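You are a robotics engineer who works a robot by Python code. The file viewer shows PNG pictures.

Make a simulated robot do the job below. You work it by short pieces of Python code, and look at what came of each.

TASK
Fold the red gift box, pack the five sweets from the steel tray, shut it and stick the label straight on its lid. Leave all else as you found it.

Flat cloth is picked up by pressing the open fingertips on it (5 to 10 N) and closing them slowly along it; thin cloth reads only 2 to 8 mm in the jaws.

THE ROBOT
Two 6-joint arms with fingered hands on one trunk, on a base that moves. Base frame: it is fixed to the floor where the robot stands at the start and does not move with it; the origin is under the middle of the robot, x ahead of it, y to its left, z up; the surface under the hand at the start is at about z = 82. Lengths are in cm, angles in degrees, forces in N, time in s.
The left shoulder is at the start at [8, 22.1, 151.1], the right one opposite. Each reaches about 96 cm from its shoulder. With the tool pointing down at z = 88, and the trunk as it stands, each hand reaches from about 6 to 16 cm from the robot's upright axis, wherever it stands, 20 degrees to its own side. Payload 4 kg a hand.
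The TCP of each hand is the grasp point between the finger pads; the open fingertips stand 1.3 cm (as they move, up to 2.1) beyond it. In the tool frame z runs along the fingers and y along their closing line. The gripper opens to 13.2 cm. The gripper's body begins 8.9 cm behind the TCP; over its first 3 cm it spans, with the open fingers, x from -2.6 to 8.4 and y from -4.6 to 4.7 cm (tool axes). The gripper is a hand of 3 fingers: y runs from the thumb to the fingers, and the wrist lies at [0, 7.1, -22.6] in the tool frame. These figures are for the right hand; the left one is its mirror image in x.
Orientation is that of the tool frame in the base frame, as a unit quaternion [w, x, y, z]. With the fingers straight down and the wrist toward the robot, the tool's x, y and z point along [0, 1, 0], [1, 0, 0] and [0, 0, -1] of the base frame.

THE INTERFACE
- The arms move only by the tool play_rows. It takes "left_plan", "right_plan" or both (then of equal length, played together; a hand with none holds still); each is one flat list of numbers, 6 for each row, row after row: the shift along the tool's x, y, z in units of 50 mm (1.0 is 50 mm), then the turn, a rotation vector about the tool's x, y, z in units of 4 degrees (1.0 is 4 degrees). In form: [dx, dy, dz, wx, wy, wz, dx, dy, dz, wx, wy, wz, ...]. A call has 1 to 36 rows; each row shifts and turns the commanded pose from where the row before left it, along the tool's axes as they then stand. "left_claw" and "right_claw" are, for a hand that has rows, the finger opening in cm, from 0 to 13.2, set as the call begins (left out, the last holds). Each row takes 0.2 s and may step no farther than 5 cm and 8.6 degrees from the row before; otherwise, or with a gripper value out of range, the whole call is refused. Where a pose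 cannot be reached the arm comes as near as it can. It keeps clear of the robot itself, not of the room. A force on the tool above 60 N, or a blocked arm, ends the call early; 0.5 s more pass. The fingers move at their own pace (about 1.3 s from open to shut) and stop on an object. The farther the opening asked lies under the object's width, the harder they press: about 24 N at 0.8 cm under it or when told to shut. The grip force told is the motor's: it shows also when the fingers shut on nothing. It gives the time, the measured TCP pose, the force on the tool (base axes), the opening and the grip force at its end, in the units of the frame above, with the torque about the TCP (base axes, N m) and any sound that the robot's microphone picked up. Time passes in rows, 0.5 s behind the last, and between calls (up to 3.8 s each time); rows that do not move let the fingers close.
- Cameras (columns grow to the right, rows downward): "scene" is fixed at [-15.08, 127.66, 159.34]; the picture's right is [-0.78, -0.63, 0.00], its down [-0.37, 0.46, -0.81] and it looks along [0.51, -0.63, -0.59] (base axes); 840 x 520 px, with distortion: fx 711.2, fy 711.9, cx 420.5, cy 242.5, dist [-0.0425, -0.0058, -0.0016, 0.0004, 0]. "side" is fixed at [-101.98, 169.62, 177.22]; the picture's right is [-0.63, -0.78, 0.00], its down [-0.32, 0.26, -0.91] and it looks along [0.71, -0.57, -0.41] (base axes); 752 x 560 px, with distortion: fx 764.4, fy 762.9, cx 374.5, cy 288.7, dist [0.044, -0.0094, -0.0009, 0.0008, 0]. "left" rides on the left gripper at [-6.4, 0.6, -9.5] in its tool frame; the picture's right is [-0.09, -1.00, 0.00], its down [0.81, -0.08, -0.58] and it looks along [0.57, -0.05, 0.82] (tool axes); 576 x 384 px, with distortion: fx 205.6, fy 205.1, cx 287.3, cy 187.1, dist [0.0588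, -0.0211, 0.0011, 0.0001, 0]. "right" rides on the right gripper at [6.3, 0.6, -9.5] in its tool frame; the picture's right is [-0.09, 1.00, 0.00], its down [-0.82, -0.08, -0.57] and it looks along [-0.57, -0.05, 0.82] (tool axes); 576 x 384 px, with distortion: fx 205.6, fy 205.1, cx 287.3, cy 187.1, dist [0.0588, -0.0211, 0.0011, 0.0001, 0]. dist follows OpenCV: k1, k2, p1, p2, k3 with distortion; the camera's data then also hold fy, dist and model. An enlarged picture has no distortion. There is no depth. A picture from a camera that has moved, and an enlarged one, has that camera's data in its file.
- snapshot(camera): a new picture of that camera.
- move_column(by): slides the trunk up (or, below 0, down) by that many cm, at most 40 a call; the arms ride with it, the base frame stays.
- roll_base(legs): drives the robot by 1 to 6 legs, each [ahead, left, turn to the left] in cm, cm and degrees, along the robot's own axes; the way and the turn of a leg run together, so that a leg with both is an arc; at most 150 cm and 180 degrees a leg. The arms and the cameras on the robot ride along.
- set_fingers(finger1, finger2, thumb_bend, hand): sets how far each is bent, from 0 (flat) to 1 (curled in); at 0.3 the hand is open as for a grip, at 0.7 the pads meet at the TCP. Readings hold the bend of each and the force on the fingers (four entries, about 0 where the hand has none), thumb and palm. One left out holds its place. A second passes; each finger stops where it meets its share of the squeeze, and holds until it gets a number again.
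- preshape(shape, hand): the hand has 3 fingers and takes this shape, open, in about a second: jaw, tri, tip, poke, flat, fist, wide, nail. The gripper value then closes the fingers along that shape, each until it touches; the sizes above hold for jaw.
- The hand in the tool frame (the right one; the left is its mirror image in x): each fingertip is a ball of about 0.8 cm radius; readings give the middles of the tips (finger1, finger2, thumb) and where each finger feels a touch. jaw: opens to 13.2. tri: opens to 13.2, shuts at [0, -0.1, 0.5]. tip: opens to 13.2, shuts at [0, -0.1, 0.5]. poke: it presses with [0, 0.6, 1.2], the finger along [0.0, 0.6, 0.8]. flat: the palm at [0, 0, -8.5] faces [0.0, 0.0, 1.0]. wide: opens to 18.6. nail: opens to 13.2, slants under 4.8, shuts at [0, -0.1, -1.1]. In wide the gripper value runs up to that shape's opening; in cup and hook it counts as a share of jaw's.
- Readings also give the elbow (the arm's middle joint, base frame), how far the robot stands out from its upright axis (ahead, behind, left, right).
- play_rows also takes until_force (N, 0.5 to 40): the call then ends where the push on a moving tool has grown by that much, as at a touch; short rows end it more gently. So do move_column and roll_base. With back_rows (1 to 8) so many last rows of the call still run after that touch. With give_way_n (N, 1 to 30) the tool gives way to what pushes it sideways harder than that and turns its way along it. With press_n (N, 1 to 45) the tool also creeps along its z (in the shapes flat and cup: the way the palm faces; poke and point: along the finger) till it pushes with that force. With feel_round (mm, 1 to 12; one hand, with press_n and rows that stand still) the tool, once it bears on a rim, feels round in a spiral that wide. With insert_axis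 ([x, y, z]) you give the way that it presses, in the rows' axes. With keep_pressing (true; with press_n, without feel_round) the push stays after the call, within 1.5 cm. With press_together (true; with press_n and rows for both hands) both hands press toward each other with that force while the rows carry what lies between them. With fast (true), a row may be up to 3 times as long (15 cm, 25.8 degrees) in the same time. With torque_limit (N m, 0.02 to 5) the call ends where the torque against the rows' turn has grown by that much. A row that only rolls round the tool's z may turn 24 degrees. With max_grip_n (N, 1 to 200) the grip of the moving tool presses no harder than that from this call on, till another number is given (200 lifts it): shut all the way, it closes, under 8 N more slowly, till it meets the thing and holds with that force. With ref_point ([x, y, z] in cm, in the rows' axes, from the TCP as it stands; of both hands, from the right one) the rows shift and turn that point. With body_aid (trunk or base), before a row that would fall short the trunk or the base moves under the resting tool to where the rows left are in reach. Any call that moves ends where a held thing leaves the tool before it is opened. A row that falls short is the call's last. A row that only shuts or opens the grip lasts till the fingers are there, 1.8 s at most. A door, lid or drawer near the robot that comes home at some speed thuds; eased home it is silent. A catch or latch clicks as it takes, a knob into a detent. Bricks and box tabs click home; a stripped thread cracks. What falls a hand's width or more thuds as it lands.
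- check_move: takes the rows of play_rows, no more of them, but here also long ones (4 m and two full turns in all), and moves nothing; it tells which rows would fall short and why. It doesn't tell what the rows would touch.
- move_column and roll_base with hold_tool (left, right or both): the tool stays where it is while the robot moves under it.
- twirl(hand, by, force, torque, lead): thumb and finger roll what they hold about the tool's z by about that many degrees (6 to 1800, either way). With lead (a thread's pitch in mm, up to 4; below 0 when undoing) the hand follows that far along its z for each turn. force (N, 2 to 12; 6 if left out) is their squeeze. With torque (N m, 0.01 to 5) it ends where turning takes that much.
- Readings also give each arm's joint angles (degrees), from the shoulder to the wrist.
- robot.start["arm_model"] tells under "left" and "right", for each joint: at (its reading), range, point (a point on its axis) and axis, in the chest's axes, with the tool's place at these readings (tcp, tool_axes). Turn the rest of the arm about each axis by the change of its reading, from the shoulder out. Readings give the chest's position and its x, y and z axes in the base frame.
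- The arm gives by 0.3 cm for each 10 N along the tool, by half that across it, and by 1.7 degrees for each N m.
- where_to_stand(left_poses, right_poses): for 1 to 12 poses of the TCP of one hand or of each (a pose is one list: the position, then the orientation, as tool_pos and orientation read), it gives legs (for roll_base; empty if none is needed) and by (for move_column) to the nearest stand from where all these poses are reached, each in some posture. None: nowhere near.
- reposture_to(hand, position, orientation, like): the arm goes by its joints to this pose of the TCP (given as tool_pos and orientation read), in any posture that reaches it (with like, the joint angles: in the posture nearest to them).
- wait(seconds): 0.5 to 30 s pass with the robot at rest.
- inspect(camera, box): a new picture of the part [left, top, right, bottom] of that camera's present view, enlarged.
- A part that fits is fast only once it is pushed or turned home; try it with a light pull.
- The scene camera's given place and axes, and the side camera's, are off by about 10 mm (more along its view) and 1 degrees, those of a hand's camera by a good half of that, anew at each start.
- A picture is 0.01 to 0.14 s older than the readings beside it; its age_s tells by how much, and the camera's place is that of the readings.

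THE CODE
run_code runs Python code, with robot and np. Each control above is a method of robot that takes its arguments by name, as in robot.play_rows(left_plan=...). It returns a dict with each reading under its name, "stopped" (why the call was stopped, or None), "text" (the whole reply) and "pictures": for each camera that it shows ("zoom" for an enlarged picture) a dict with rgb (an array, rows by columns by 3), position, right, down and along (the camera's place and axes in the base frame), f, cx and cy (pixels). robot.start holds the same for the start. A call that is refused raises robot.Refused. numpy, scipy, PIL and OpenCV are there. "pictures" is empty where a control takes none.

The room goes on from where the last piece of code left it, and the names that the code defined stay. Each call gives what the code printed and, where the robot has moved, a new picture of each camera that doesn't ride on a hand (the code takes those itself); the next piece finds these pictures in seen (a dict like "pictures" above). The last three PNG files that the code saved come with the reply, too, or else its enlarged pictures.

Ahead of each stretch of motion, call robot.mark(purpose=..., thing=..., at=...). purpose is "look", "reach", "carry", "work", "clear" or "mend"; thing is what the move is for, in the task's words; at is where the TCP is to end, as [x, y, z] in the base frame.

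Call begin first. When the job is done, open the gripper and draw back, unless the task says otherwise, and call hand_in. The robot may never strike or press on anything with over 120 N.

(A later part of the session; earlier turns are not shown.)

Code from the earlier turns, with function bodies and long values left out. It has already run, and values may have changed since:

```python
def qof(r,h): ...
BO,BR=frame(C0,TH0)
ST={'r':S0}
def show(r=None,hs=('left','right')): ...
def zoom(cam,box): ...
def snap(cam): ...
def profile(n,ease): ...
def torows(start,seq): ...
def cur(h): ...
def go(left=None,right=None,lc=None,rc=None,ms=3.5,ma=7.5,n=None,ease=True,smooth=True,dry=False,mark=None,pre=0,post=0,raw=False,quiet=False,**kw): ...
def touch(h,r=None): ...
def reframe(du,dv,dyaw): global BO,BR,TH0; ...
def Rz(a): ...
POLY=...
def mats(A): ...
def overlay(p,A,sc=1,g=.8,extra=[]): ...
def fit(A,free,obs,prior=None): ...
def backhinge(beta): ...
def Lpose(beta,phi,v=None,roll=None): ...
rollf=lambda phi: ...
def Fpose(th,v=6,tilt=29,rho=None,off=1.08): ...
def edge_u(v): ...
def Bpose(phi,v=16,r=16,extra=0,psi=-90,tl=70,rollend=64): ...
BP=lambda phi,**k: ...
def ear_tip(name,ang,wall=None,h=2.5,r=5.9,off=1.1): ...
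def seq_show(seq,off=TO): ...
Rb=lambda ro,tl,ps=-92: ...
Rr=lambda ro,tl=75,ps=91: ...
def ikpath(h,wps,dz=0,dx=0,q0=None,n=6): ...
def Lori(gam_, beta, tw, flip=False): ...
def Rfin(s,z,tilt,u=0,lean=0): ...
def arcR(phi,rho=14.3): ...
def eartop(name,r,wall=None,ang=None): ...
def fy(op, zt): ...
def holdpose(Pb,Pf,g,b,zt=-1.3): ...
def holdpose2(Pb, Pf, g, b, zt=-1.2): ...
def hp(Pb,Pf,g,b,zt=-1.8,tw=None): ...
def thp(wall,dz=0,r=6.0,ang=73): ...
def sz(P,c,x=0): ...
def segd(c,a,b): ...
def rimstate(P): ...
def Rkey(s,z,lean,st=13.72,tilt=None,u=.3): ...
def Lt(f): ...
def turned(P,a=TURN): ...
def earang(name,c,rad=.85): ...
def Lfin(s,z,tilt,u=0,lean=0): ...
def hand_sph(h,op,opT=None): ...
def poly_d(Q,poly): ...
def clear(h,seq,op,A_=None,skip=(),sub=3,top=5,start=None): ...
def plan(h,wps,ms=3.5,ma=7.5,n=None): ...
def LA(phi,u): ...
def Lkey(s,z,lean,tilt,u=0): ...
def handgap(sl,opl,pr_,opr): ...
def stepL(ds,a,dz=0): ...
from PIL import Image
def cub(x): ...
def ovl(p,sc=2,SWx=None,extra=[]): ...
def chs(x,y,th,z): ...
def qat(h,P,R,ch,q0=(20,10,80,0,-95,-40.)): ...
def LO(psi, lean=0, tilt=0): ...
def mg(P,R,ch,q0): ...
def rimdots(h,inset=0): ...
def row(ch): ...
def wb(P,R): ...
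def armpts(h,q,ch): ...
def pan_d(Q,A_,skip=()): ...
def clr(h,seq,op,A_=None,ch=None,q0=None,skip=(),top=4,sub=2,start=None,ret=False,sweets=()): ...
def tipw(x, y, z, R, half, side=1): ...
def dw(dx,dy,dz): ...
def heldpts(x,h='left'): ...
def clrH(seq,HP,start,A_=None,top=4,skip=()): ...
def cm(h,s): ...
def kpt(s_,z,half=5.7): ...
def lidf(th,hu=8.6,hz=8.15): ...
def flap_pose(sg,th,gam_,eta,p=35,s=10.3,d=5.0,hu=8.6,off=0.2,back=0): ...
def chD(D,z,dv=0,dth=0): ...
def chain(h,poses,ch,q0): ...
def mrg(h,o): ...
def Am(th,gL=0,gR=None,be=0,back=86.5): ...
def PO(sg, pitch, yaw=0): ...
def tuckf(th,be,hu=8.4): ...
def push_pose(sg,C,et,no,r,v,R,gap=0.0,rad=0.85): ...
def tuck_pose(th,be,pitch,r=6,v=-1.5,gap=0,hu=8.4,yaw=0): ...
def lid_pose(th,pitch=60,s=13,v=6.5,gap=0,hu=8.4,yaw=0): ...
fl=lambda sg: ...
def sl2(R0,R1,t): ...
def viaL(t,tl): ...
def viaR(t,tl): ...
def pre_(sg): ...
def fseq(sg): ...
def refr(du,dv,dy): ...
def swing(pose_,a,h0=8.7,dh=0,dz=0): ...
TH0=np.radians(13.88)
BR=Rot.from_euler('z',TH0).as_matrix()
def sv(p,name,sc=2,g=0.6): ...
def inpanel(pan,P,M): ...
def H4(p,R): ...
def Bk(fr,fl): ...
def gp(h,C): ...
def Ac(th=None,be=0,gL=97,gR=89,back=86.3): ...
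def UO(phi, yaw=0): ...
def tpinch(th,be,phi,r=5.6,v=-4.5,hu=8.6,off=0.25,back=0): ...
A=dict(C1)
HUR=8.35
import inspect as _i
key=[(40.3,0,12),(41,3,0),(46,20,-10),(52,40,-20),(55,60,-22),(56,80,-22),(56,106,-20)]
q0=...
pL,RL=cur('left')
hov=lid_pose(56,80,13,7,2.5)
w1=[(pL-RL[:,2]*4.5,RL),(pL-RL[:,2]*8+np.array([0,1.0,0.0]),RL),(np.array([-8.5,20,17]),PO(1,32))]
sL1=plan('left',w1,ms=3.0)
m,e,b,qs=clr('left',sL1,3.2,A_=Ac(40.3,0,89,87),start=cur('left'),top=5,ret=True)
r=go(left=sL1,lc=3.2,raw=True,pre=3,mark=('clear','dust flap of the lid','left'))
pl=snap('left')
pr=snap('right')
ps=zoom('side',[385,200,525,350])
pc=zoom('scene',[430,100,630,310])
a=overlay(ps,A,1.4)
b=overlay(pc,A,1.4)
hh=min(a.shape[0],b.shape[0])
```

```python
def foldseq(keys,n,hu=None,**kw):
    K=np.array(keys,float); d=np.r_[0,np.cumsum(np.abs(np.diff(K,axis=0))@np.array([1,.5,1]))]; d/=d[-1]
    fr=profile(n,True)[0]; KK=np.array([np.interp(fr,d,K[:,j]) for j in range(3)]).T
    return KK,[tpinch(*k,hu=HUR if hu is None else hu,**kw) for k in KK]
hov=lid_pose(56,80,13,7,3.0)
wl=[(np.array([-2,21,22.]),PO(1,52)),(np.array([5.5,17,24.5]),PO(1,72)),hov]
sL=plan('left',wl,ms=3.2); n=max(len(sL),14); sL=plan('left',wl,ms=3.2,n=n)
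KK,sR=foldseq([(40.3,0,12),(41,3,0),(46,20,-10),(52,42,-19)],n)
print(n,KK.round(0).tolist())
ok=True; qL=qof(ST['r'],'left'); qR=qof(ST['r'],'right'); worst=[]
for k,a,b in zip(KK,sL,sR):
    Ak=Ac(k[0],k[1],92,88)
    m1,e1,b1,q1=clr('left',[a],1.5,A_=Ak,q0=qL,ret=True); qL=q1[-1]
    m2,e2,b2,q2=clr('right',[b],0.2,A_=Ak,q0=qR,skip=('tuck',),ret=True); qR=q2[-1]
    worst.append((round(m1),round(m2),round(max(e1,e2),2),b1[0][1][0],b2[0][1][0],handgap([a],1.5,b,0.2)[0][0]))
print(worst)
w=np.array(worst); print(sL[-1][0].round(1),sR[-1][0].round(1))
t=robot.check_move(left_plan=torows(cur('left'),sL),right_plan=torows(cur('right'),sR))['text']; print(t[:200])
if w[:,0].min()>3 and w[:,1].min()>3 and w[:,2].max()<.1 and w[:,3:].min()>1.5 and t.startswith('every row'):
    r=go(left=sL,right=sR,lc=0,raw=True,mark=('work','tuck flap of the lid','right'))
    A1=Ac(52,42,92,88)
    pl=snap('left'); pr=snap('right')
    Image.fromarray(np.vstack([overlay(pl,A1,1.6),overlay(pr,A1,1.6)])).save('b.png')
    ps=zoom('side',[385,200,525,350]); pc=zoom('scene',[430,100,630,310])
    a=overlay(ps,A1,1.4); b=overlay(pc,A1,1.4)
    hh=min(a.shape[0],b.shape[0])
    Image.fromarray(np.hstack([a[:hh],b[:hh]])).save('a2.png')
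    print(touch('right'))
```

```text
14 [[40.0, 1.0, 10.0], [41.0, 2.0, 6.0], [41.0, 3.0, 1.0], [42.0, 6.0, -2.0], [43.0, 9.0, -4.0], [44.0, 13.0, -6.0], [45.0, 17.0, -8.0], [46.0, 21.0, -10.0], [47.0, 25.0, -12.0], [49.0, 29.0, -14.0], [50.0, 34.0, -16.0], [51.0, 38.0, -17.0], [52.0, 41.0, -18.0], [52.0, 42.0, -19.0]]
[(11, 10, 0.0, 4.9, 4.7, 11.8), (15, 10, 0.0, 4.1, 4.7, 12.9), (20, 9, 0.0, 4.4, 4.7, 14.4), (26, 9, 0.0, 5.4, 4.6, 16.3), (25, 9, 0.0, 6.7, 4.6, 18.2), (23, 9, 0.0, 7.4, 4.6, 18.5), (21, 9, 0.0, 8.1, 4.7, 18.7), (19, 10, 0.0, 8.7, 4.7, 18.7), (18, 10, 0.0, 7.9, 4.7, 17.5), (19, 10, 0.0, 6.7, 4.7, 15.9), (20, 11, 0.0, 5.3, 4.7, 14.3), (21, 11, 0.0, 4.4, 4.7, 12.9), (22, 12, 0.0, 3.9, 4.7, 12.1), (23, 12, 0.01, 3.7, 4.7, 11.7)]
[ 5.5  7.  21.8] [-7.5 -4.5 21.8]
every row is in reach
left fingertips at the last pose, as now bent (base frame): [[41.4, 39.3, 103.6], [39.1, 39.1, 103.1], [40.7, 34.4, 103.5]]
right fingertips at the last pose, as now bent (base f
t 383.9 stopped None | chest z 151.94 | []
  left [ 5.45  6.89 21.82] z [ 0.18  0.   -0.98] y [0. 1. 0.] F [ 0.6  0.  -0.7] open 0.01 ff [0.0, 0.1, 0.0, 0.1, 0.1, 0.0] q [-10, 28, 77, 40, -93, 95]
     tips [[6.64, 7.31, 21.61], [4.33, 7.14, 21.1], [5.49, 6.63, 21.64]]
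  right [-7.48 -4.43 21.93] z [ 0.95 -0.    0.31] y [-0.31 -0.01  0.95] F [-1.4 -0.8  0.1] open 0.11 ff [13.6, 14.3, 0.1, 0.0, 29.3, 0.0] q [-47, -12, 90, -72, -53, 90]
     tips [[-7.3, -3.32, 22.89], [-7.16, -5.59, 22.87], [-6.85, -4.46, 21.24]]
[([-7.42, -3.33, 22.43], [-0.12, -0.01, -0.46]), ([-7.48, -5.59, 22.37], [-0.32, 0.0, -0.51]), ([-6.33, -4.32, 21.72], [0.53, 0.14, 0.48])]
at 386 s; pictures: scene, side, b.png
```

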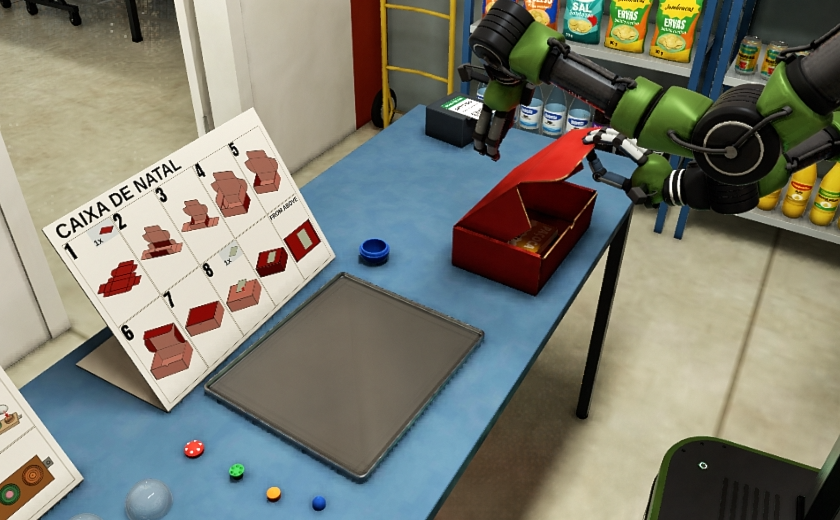

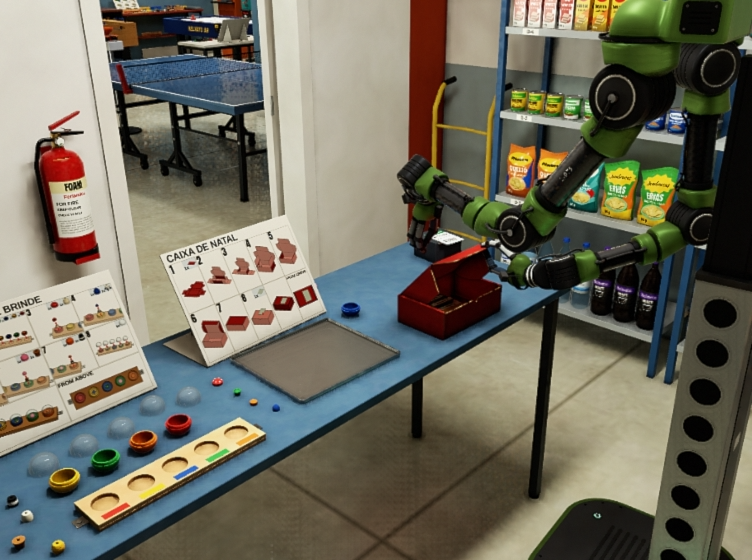

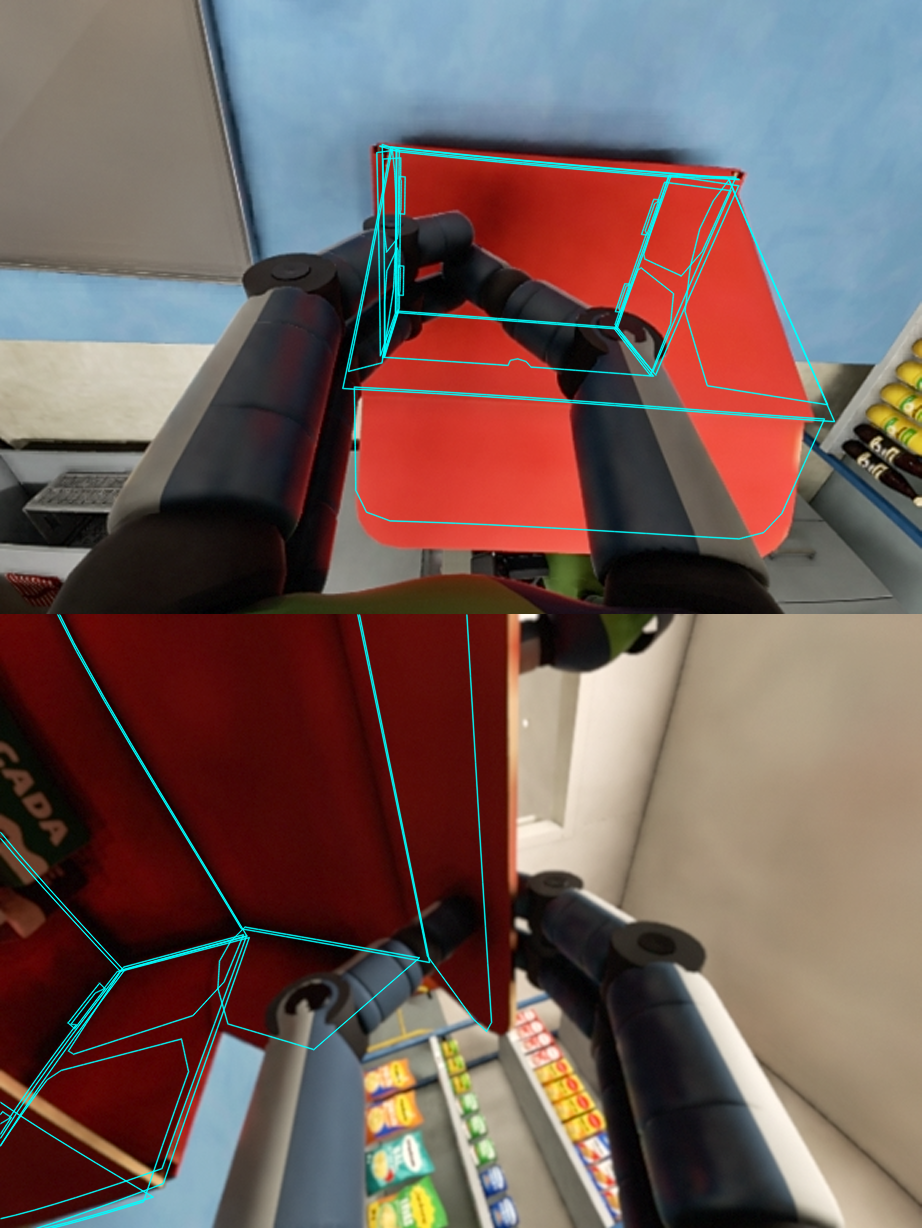

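```python
a=overlay(ps,A1,1.8); b=overlay(pc,A1,1.8)
Image.fromarray(a).save('a.png'); Image.fromarray(b).save('c.png')
Image.fromarray(overlay(pl,A1,2)).save('b.png')
print(a.shape,b.shape)
```

```text
(1010, 1354, 3) (934, 1512, 3)
at 386 s; pictures: a.png, c.png, b.png
```

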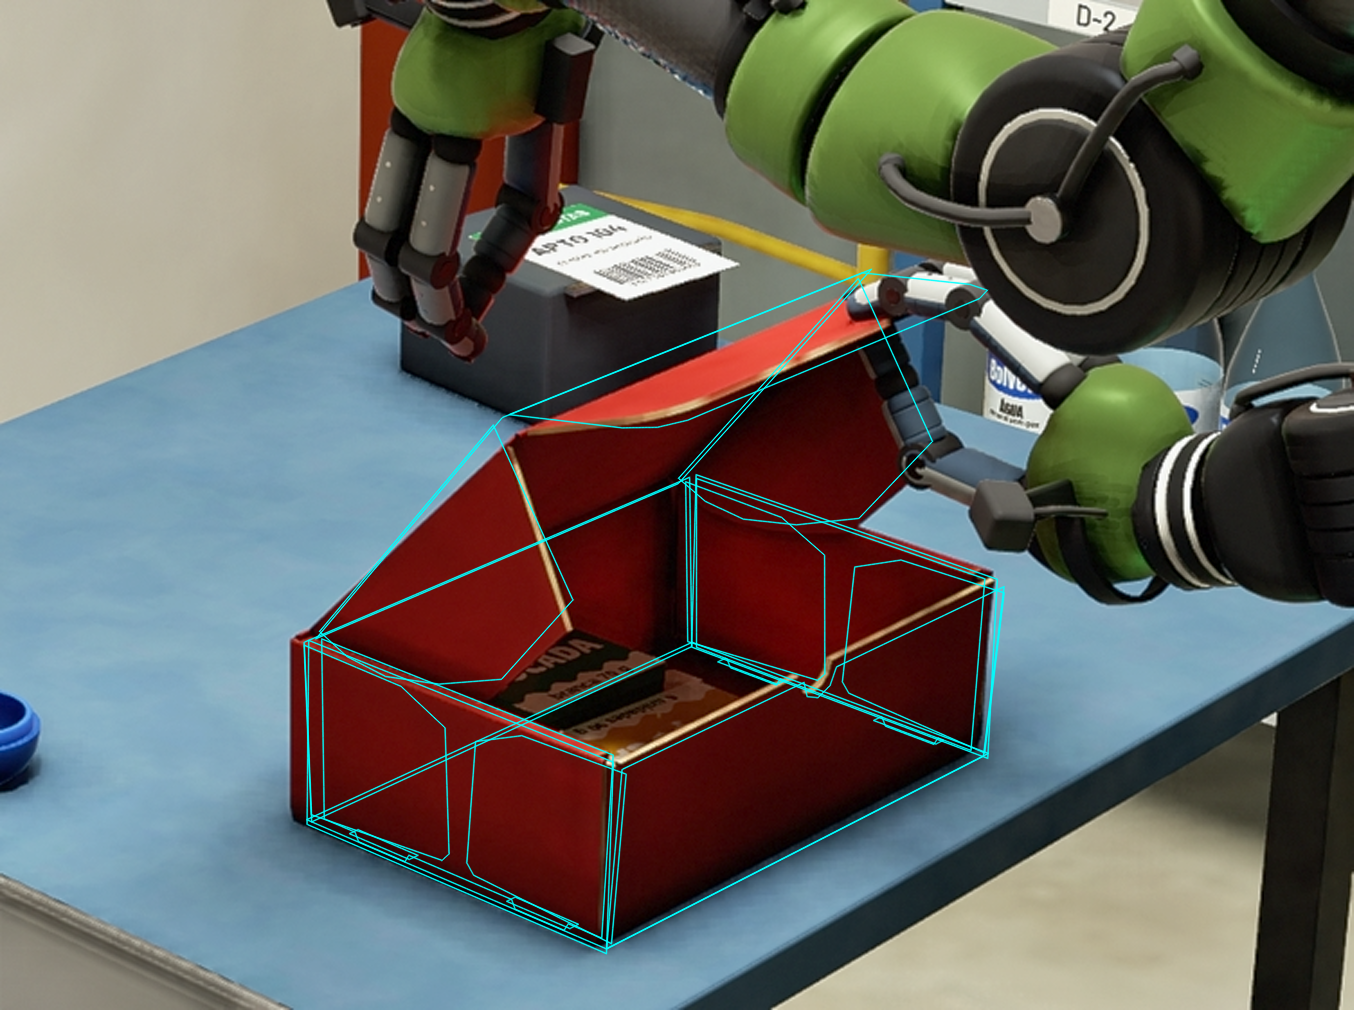

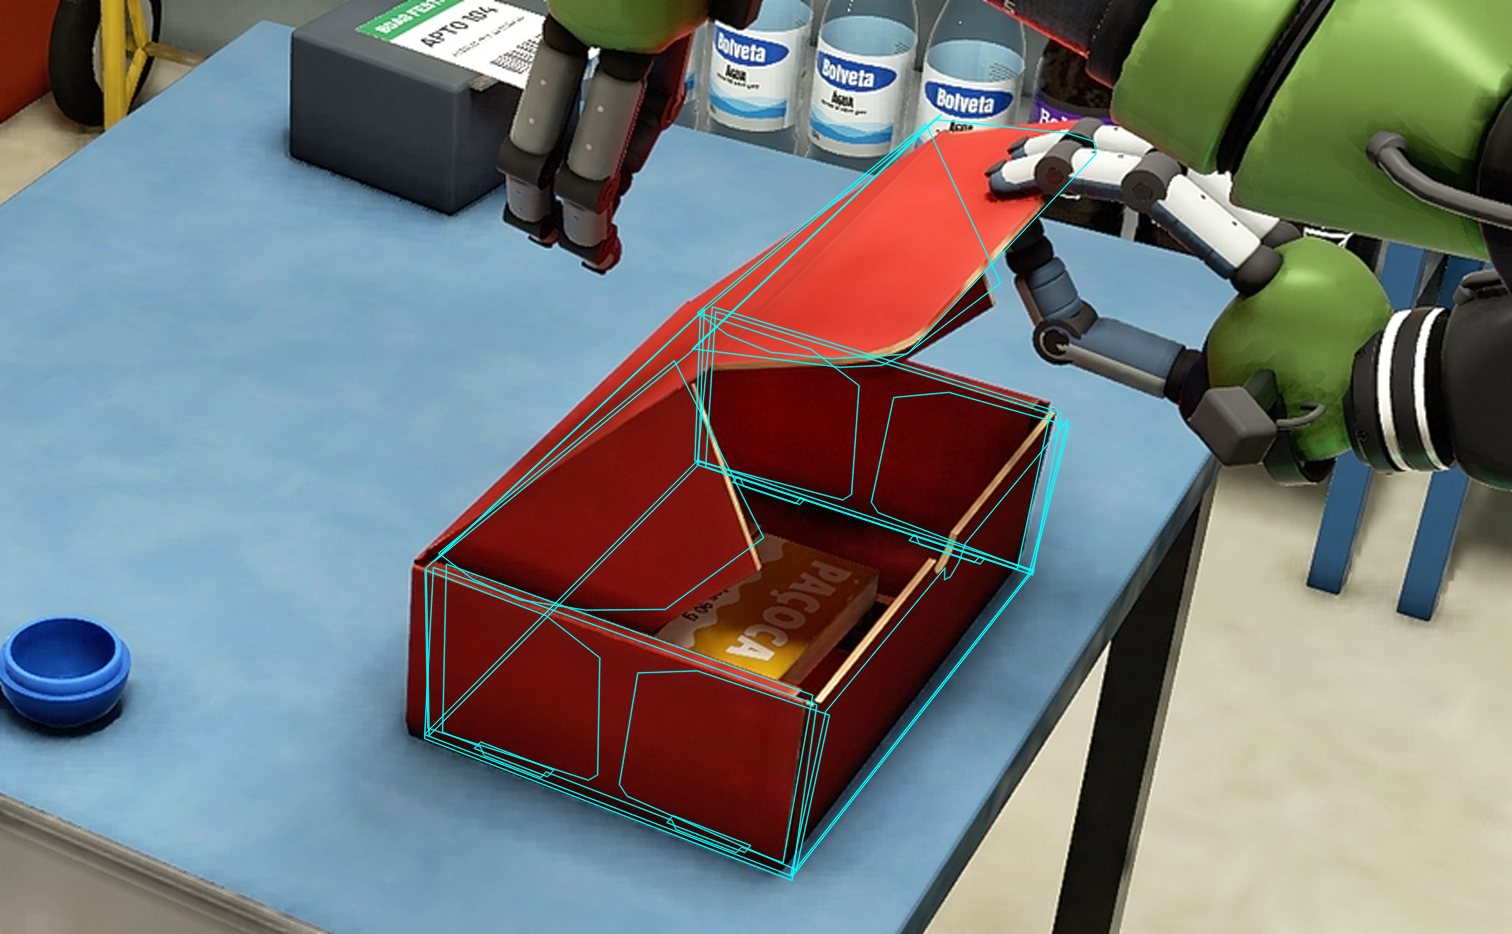

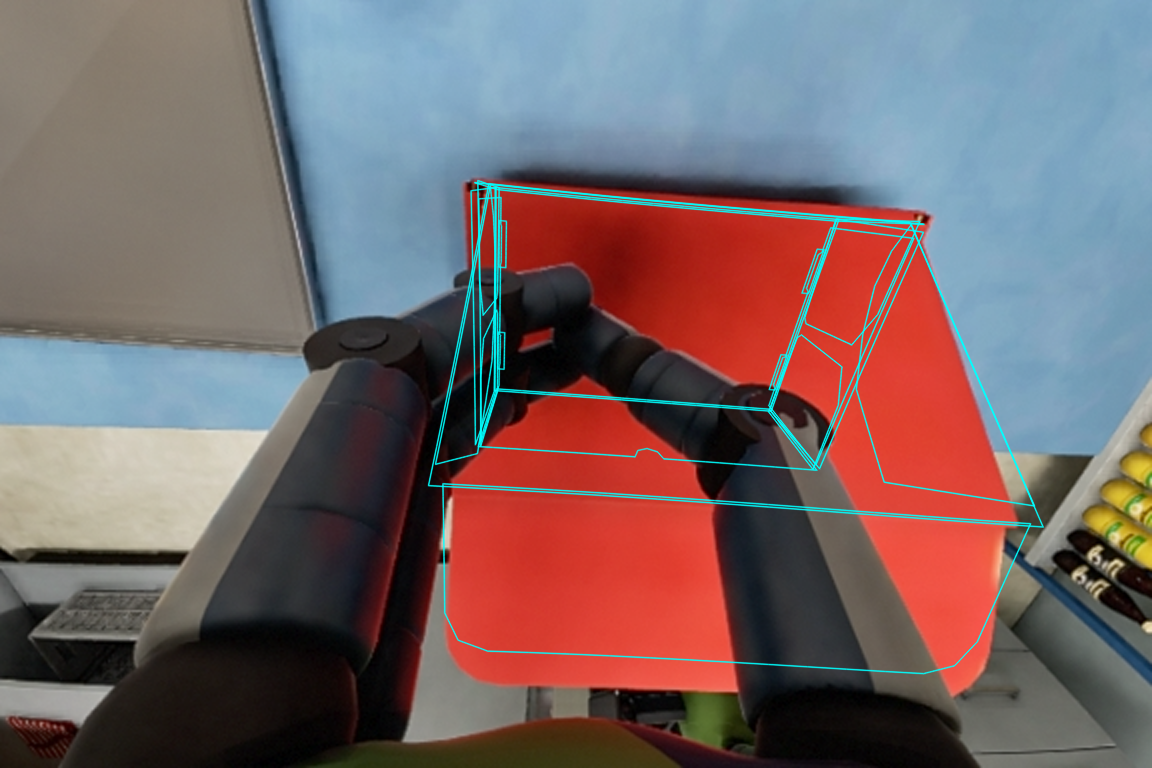

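```python
print({k:POLY[k] for k in('base','front','back','outL','outR') if k in POLY}, list(POLY))
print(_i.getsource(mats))
print([ (k,ST['r'][k]) for k in ST['r'] if 'torque' in k], np.array(ST['r']['right_torque'])@BR)
sv(ps,'a.png',1.8,.7); sv(pl,'b.png',2,.8); sv(pc,'c.png',1.8,.7)
```

```text
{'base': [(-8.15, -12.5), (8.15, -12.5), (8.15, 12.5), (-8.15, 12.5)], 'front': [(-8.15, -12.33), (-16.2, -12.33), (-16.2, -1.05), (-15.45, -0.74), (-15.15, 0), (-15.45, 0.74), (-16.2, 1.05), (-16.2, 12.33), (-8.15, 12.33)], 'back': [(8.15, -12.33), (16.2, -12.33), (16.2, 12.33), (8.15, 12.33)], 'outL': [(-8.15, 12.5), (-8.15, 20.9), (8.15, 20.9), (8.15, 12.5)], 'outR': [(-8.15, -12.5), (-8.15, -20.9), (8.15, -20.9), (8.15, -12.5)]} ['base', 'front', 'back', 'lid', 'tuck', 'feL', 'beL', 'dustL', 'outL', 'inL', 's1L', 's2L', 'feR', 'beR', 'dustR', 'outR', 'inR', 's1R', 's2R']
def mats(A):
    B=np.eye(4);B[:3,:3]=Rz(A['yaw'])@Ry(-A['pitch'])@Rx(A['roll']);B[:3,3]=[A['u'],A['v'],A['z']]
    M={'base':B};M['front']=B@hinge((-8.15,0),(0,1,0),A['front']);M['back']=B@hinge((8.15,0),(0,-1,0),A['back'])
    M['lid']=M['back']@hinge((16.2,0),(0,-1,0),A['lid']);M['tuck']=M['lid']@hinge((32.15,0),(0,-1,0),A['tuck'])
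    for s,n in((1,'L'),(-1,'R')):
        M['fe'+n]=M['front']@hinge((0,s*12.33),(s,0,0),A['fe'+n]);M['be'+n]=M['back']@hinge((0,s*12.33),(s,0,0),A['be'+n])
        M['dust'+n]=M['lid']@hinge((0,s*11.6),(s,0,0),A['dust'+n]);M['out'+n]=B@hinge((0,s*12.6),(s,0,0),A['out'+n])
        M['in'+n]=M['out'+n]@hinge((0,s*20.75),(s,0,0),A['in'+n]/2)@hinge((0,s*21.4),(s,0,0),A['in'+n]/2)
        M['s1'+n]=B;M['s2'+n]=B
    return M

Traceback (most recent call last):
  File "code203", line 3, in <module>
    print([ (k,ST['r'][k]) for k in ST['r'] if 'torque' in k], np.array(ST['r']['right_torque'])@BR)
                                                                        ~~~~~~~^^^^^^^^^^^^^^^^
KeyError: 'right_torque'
at 386 s; pictures: none, as the robot has not moved
```

```python
print(ST['r']['text'][:2500])
sv(ps,'a.png',1.8,.7); sv(pl,'b.png',2,.8); sv(pc,'c.png',1.8,.7)
```

```text
time_s: 383.9
left_tool_pos: [40.46, 36.85, 103.76]
left_orientation: [0.088, -0.048, 0.995, 0.005]
left_force: [0.6, 0.1, -0.7]
left_wrist_torque: [-0.02, -0.01, 0.03]
left_opening: 0.01
left_finger_force: 12.3
left_shape: wide
left_bend: [0.72, 0.72, 0.7]
left_finger forces: [0.0, 0.1, 0.0, 0.1, 0.1, 0.0]
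left_fingertips: [[-1.13, 0.42, 0.42], [1.23, 0.25, 0.51], [-0.01, -0.26, 0.18]]
left_joint angles: [-10.0, 28.4, 0.0, 76.8, 39.6, -92.7, 94.6]
left_elbow: [1.66, 41.42, 120.55]
right_tool_pos: [28.68, 24.34, 103.87]
right_orientation: [0.543, 0.395, 0.432, 0.602]
right_force: [-1.3, -0.9, 0.1]
right_wrist_torque: [0.0, 0.37, 0.07]
right_opening: 0.11
right_finger_force: 24.0
right_shape: jaw
right_bend: [0.7, 0.7, 0.73]
right_finger forces: [13.6, 14.3, 0.1, 0.0, 29.3, 0.0]
right_fingertips: [[1.11, 0.85, 0.47], [-1.16, 0.8, 0.6], [-0.04, -0.85, 0.38]]
right_touch: [[1.1, 0.45, 0.21], [-1.16, 0.42, 0.14], [0.1, -0.56, 1.03]]
right_joint angles: [-47.1, -12.0, 0.0, 89.6, -72.2, -53.1, 89.9]
right_elbow: [-11.1, -6.52, 114.44]
left joints allow a turn about the tool's z of: [40.0, -70.0]
right joints allow a turn about the tool's z of: [40.0, -130.0]
trunk travel left (down, up): [-77.2, 6.8]
robot x, y, heading: [-21.99, 16.88, 13.7]
stands out: [72.3, 29.0, 30.4, 32.7]
chest position: [-21.95, 16.73, 151.94]
chest axes: [[0.9717, 0.2363, -0.0021], [-0.2363, 0.9717, 0.0001], [0.0021, 0.0004, 1.0]]
stops so far: 1, the hardest at 62 N
at 386 s; pictures: a.png, b.png, c.png
```

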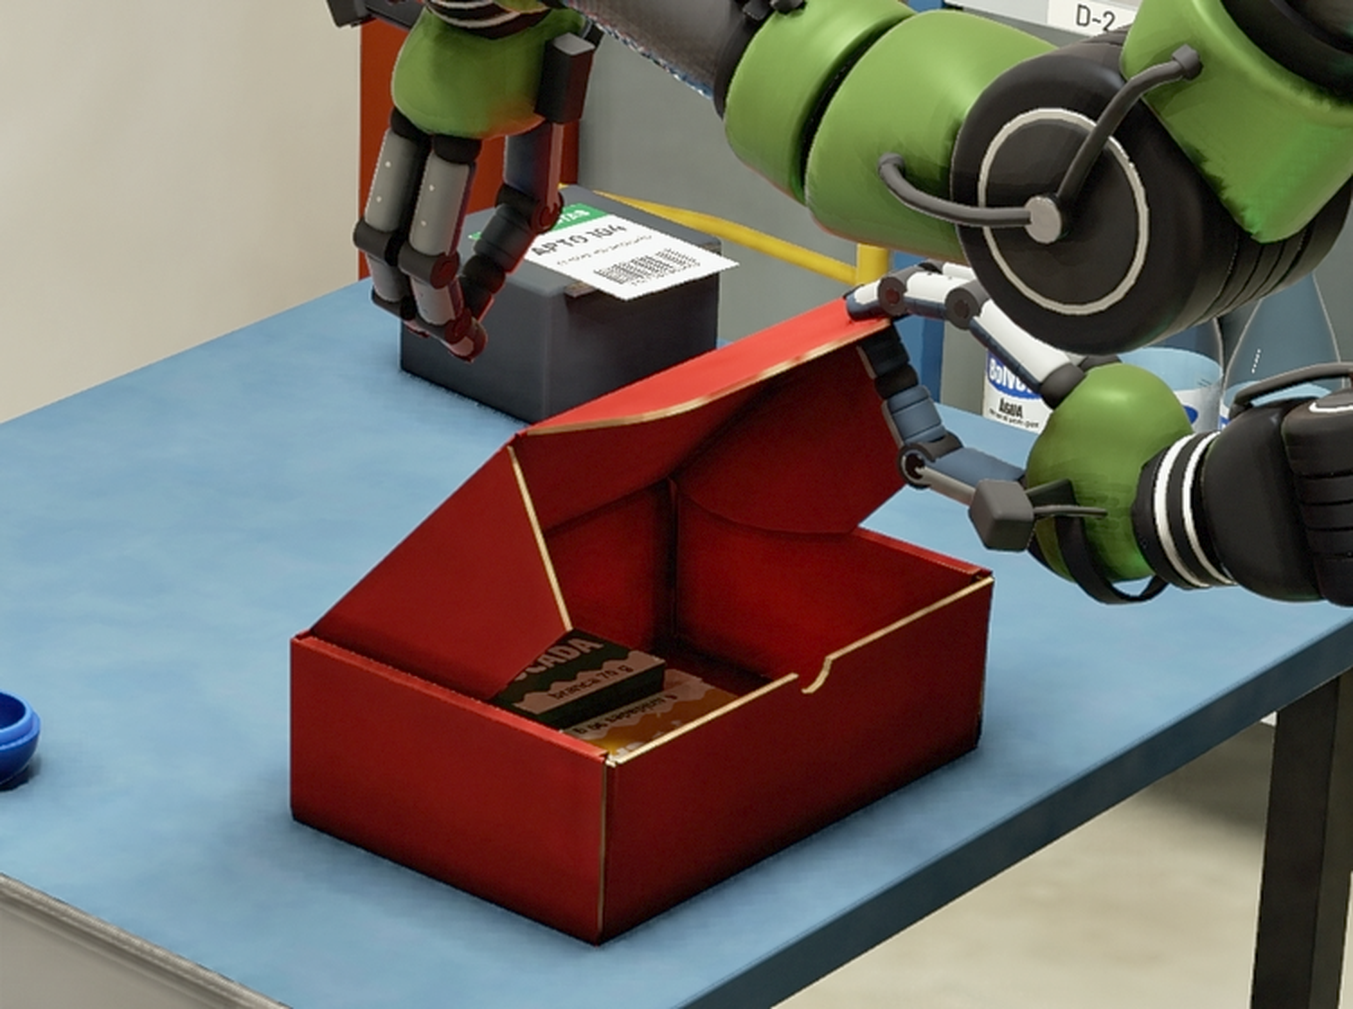

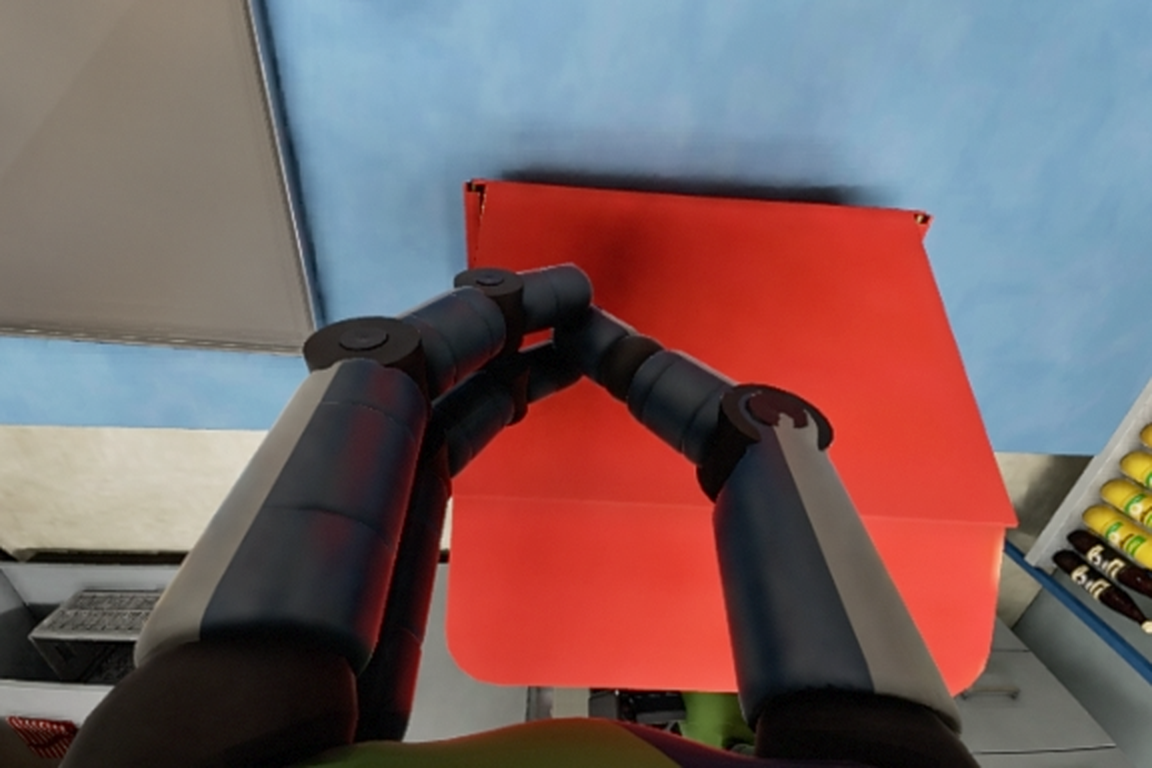

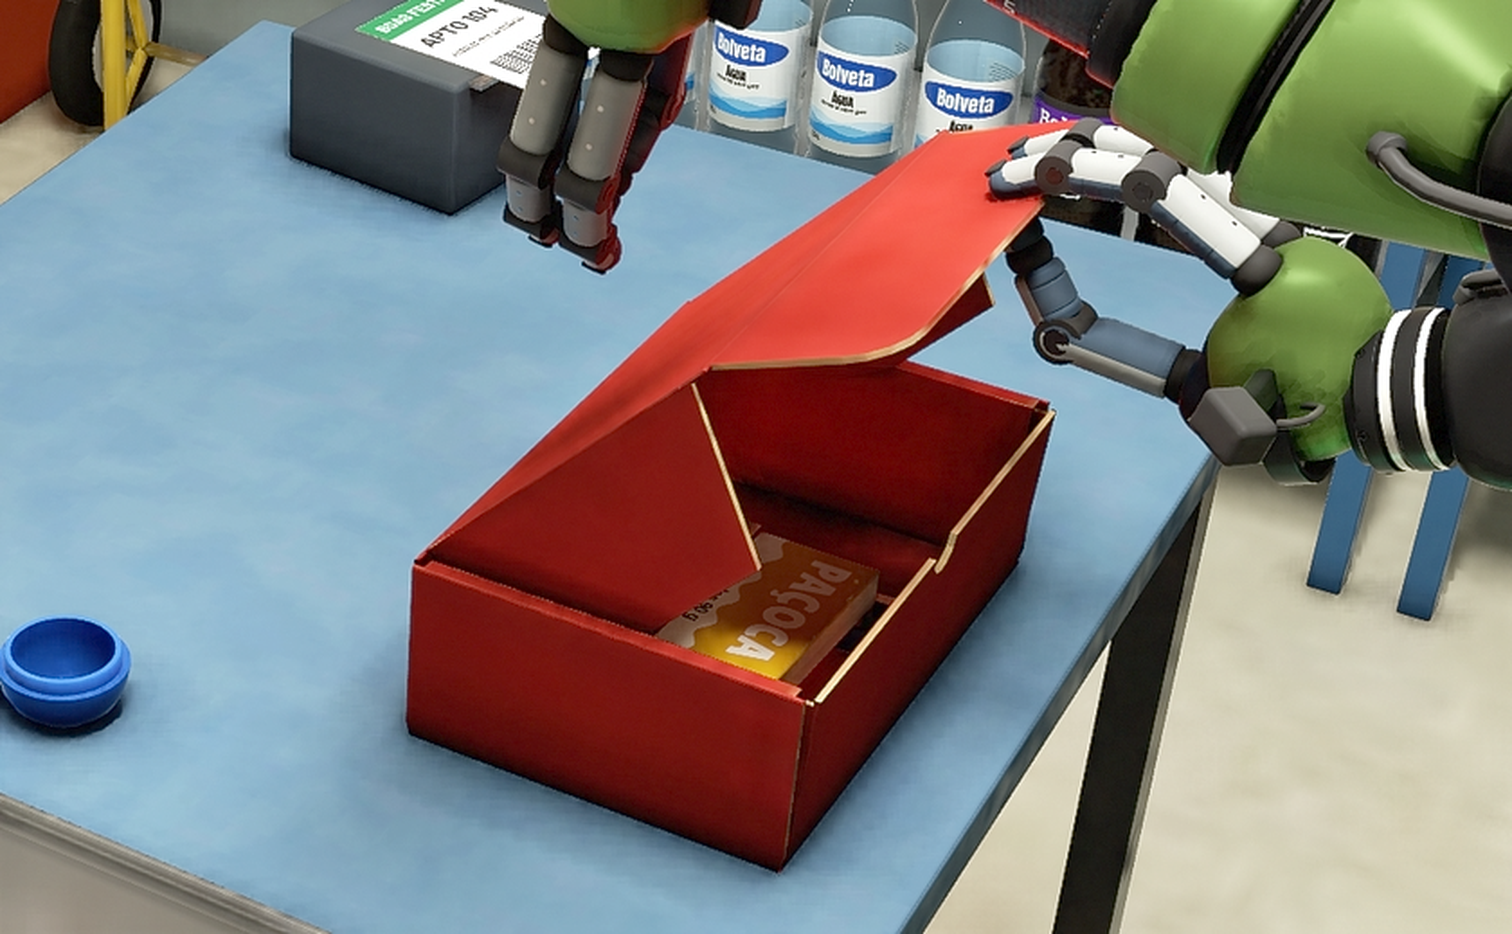

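```python
obs=[(ps,1.8,291,639,'outL',8.15,20.9),(ps,1.8,605,757,'outL',-8.15,20.9),(ps,1.8,293,819,'base',8.15,12.6),(ps,1.8,598,943,'base',-8.15,12.6),(ps,1.8,977,744,'base',-8.15,-12.5),(ps,1.8,992,579,'front',-16.2,-12.33),(ps,1.8,612,765,'front',-16.2,12.33),(ps,1.8,511,448,'dustL',31.4,11.6),(ps,1.8,570,629,'dustL',29,18.7),(ps,1.8,526,433,'tuck',32.15,11.1),
(pc,1.8,413,567,'outL',8.15,20.9),(pc,1.8,407,731,'base',8.15,12.6),(pc,1.8,781,869,'base',-8.15,12.6),(pc,1.8,803,700,'outL',-8.15,20.9),(pc,1.8,1053,412,'front',-16.2,-12.33),(pc,1.8,818,701,'front',-16.2,12.33),(pc,1.8,693,385,'dustL',31.4,11.6),(pc,1.8,759,569,'dustL',29,18.7),(pc,1.8,712,368,'tuck',32.15,11.1),(pc,1.8,935,130,'lid',32.15,-11.6),
(pl,2,466,183,'outL',8.15,20.9),(pl,2,931,215,'outR',8.15,-20.9),(pl,2,1017,524,'lid',32.15,-11.6)]
A2=fit(Ac(46,23,92,88),['u','v','yaw','lid','back','front','dustL'],obs)
M=mats(A2); C=(M['lid']@[32.15,-4.5,0.15,1])[:3]; H=(M['lid']@[16.2,-4.5,0.15,1])[:3]
print('H',H.round(2),'C',C.round(2),'theta',180-A2['back']-A2['lid'])
P=np.array([-6.9,-4.5,22.05]); d=P-C; print('r',np.linalg.norm(d),'tuck dir',np.degrees(np.arctan2(d[2],-d[0])))
```

```text
{'u': 0.72, 'v': -0.01, 'yaw': 0.9, 'lid': 42.23, 'back': 89.86, 'front': 86.25, 'dustL': 86.8} res mm [2.2 0.3 0.5 1.  2.2 0.8 1.6 1.4 0.6 0.9 2.6 1.6 1.1 0.8 0.8 1.6 0.8 1.2
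 0.8 5.8 2.2 1.  1.7]
H [ 8.94 -4.38  8.16] C [-1.75 -4.55 19.99] theta 47.90745193141378
r 5.543413080375139 tuck dir 21.770138324517823
at 386 s; pictures: none, as the robot has not moved
```

```python
reframe(0.72,0.0,0.9); print(BO,np.degrees(TH0))
HUR=8.2; THL=47.9
A=dict(A2,u=0,v=0,yaw=0,tuck=26)
def Ac(th=None,be=0,gL=88,gR=88,back=89.5): return Am(THL if th is None else th,gL,gR,be,back)
print('cur',cur('right')[0].round(2),'model',tpinch(47.9,26,-19,hu=HUR,v=-4.3)[0].round(2),cur('right')[1][:,2].round(3))
q0=qof(ST['r'],'right')
for k in [(47.9,26,-19),(50,45,-37),(53,62,-50),(55,75,-55),(56,90,-55),(56,106,-50),(56,106,-35),(56,106,-20),(56,106,-10),(56,115,-20)]:
    ps_=tpinch(*k,hu=HUR,v=-4.3)
    m,e,b,qs=clr('right',[ps_],0.2,A_=Ac(k[0],k[1]),q0=q0,skip=('tuck',),ret=True); q0=qs[-1]
    print(k,ps_[0].round(1),'marg',round(m),'err',round(e,2),q0.round().astype(int).tolist(),b[:3])
print(edge_u(0))
```

```text
[36.41367316 29.53874385 81.94      ] 6.439199657207817
cur [-8.31 -4.37 21.82] model [-8.23 -4.3  22.2 ] [ 0.945 -0.015  0.326]
(47.9, 26, -19) [-8.2 -4.3 22.2] marg 11 err 0.01 [-46, -12, 89, -73, -51, 89] [('lid', (4.3, 'ttip', 0.0)), ('front', (7.5, 'tprox', 0.0)), ('dustR', (8.2, 'tmid', 0.0))]
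(50, 45, -37) [-8.2 -4.3 20.8] marg 19 err 0.0 [-44, -4, 66, -108, -55, 123] [('lid', (4.3, 'ttip', 0.0)), ('front', (4.9, 'tprox', 0.0)), ('dustR', (7.1, 'tprox', 0.0))]
(53, 62, -50) [-7.4 -4.3 19.9] marg 26 err 0.0 [-39, 9, 37, -130, -68, 146] [('front', (2.2, 'tprox', 0.0)), ('lid', (4.2, 'ttip', 0.0)), ('table', (5.2, 'body', 0.0))]
(55, 75, -55) [-6.7 -4.3 19.1] marg 1 err 1.14 [-37, 25, 3, -138, -84, 161] [('front', (0.5, 'tprox', 0.0)), ('table', (3.7, 'body', 0.0)), ('lid', (4.3, 'ttip', 0.0))]
(56, 90, -55) [-5.9 -4.3 18.1] marg 1 err 2.25 [-36, 25, 3, -139, -83, 161] [('front', (-0.7, 'tprox', 0.0)), ('table', (2.7, 'body', 0.0)), ('base', (4.2, 'body', 0.0))]
(56, 106, -50) [-4.8 -4.3 16.9] marg 1 err 1.72 [-36, 26, 3, -137, -79, 161] [('front', (-1.0, 'tprox', 0.0)), ('table', (2.3, 'body', 0.0)), ('base', (3.8, 'body', 0.0))]
(56, 106, -35) [-4.9 -4.3 17.1] marg -29 err 0.0 [-39, 41, -27, -132, -76, 170] [('front', (0.4, 'tprox', 0.0)), ('lid', (4.4, 'ttip', 0.0)), ('table', (4.9, 'body', 0.0))]
(56, 106, -20) [-4.9 -4.3 17.2] marg -51 err 0.0 [-41, 53, -49, -131, -67, 177] [('front', (2.1, 'tprox', 0.0)), ('lid', (4.1, 'ftip', 0.0)), ('dustR', (5.6, 'ftip', 0.0))]
(56, 106, -10) [-4.8 -4.3 17.3] marg -61 err 0.0 [-41, 60, -59, -132, -59, 179] [('front', (2.9, 'tprox', 0.0)), ('lid', (3.9, 'ftip', 0.0)), ('dustR', (5.5, 'ftip', 0.0))]
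(56, 115, -20) [-4.1 -4.3 16.7] marg -49 err 0.0 [-40, 52, -47, -131, -66, 176] [('front', (1.5, 'tprox', 0.0)), ('lid', (3.8, 'ftip', 0.0)), ('dustR', (5.4, 'ftip', 0.0))]
-13.083991999163526
at 386 s; pictures: none, as the robot has not moved
```

```python
KK,sR=foldseq([(47.5,27,-19),(50,46,-36),(52.5,64,-42)],10,v=-4.35)
def chkR(KK,sR,op=0.2):
    qR=qof(ST['r'],'right'); worst=[]
    for k,b in zip(KK,sR):
        m2,e2,b2,q2=clr('right',[b],op,A_=Ac(k[0],k[1]),q0=qR,skip=('tuck',),ret=True); qR=q2[-1]
        worst.append((round(m2),round(e2,2),b2[0][1][0],handgap([cur('left')],0,b,op)[0][0]))
    return np.array(worst)
w=chkR(KK,sR); print(w.tolist(),[s[0].round(1).tolist() for s in sR])
t=robot.check_move(right_plan=torows(cur('right'),sR))['text']; print(t[:100])
def pics(A1,hand=True):
    global ps,pc,pl,pr
    pl=snap('left'); pr=snap('right')
    ps=zoom('side',[385,200,525,350]); pc=zoom('scene',[430,100,630,310])
    Image.fromarray(np.vstack([overlay(pl,A1,1.6),overlay(pr,A1,1.6)])).save('b.png')
    Image.fromarray(overlay(ps,A1,1.8)).save('a.png')
if w[:,0].min()>3 and w[:,1].max()<.1 and w[:,2:].min()>1.5 and t.startswith('every row'):
    r=go(right=sR,raw=True,post=2,mark=('work','tuck flap of the lid','right'))
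    print(np.array(r['right_wrist_torque'])@BR, touch('right'))
    pics(Ac(52.5,64))
```

```text
[[12.0, 0.0, 4.3, 11.9], [13.0, 0.0, 4.3, 12.0], [14.0, 0.0, 4.3, 12.1], [15.0, 0.0, 4.3, 12.2], [17.0, 0.0, 4.3, 12.3], [19.0, 0.0, 4.3, 12.3], [21.0, 0.0, 4.2, 12.3], [22.0, 0.0, 3.6, 12.3], [24.0, 0.0, 3.3, 12.3], [24.0, 0.01, 3.0, 12.2]] [[-8.4, -4.4, 21.9], [-8.4, -4.4, 21.7], [-8.3, -4.4, 21.4], [-8.3, -4.4, 21.2], [-8.2, -4.4, 20.9], [-8.1, -4.4, 20.7], [-8.0, -4.4, 20.3], [-7.8, -4.4, 19.9], [-7.6, -4.4, 19.7], [-7.5, -4.4, 19.6]]
every row is in reach
right fingertips at the last pose, as now bent (base frame): [[29.1, 25.6, 102
t 390.8 stopped None | chest z 151.94 | []
  right [-7.47 -4.17 19.59] z [0.75 0.   0.66] y [-0.66 -0.    0.75] F [-1.6 -0.2  0.6] open 0.1 ff [14.2, 13.7, 0.1, 0.0, 27.0, 0.1] q [-42, 1, 55, -118, -59, 133]
     tips [[-7.69, -3.0, 20.5], [-7.56, -5.35, 20.47], [-6.62, -4.21, 19.21]]
[ 0.04663306  0.14568925 -0.02      ] [([-7.53, -2.98, 19.95], [0.17, 0.02, -0.55]), ([-7.56, -5.43, 19.95], [0.01, -0.08, -0.52]), ([-6.66, -4.16, 19.77], [-0.05, 0.05, 0.56])]
at 392 s; pictures: scene, side, b.png, a.png
```

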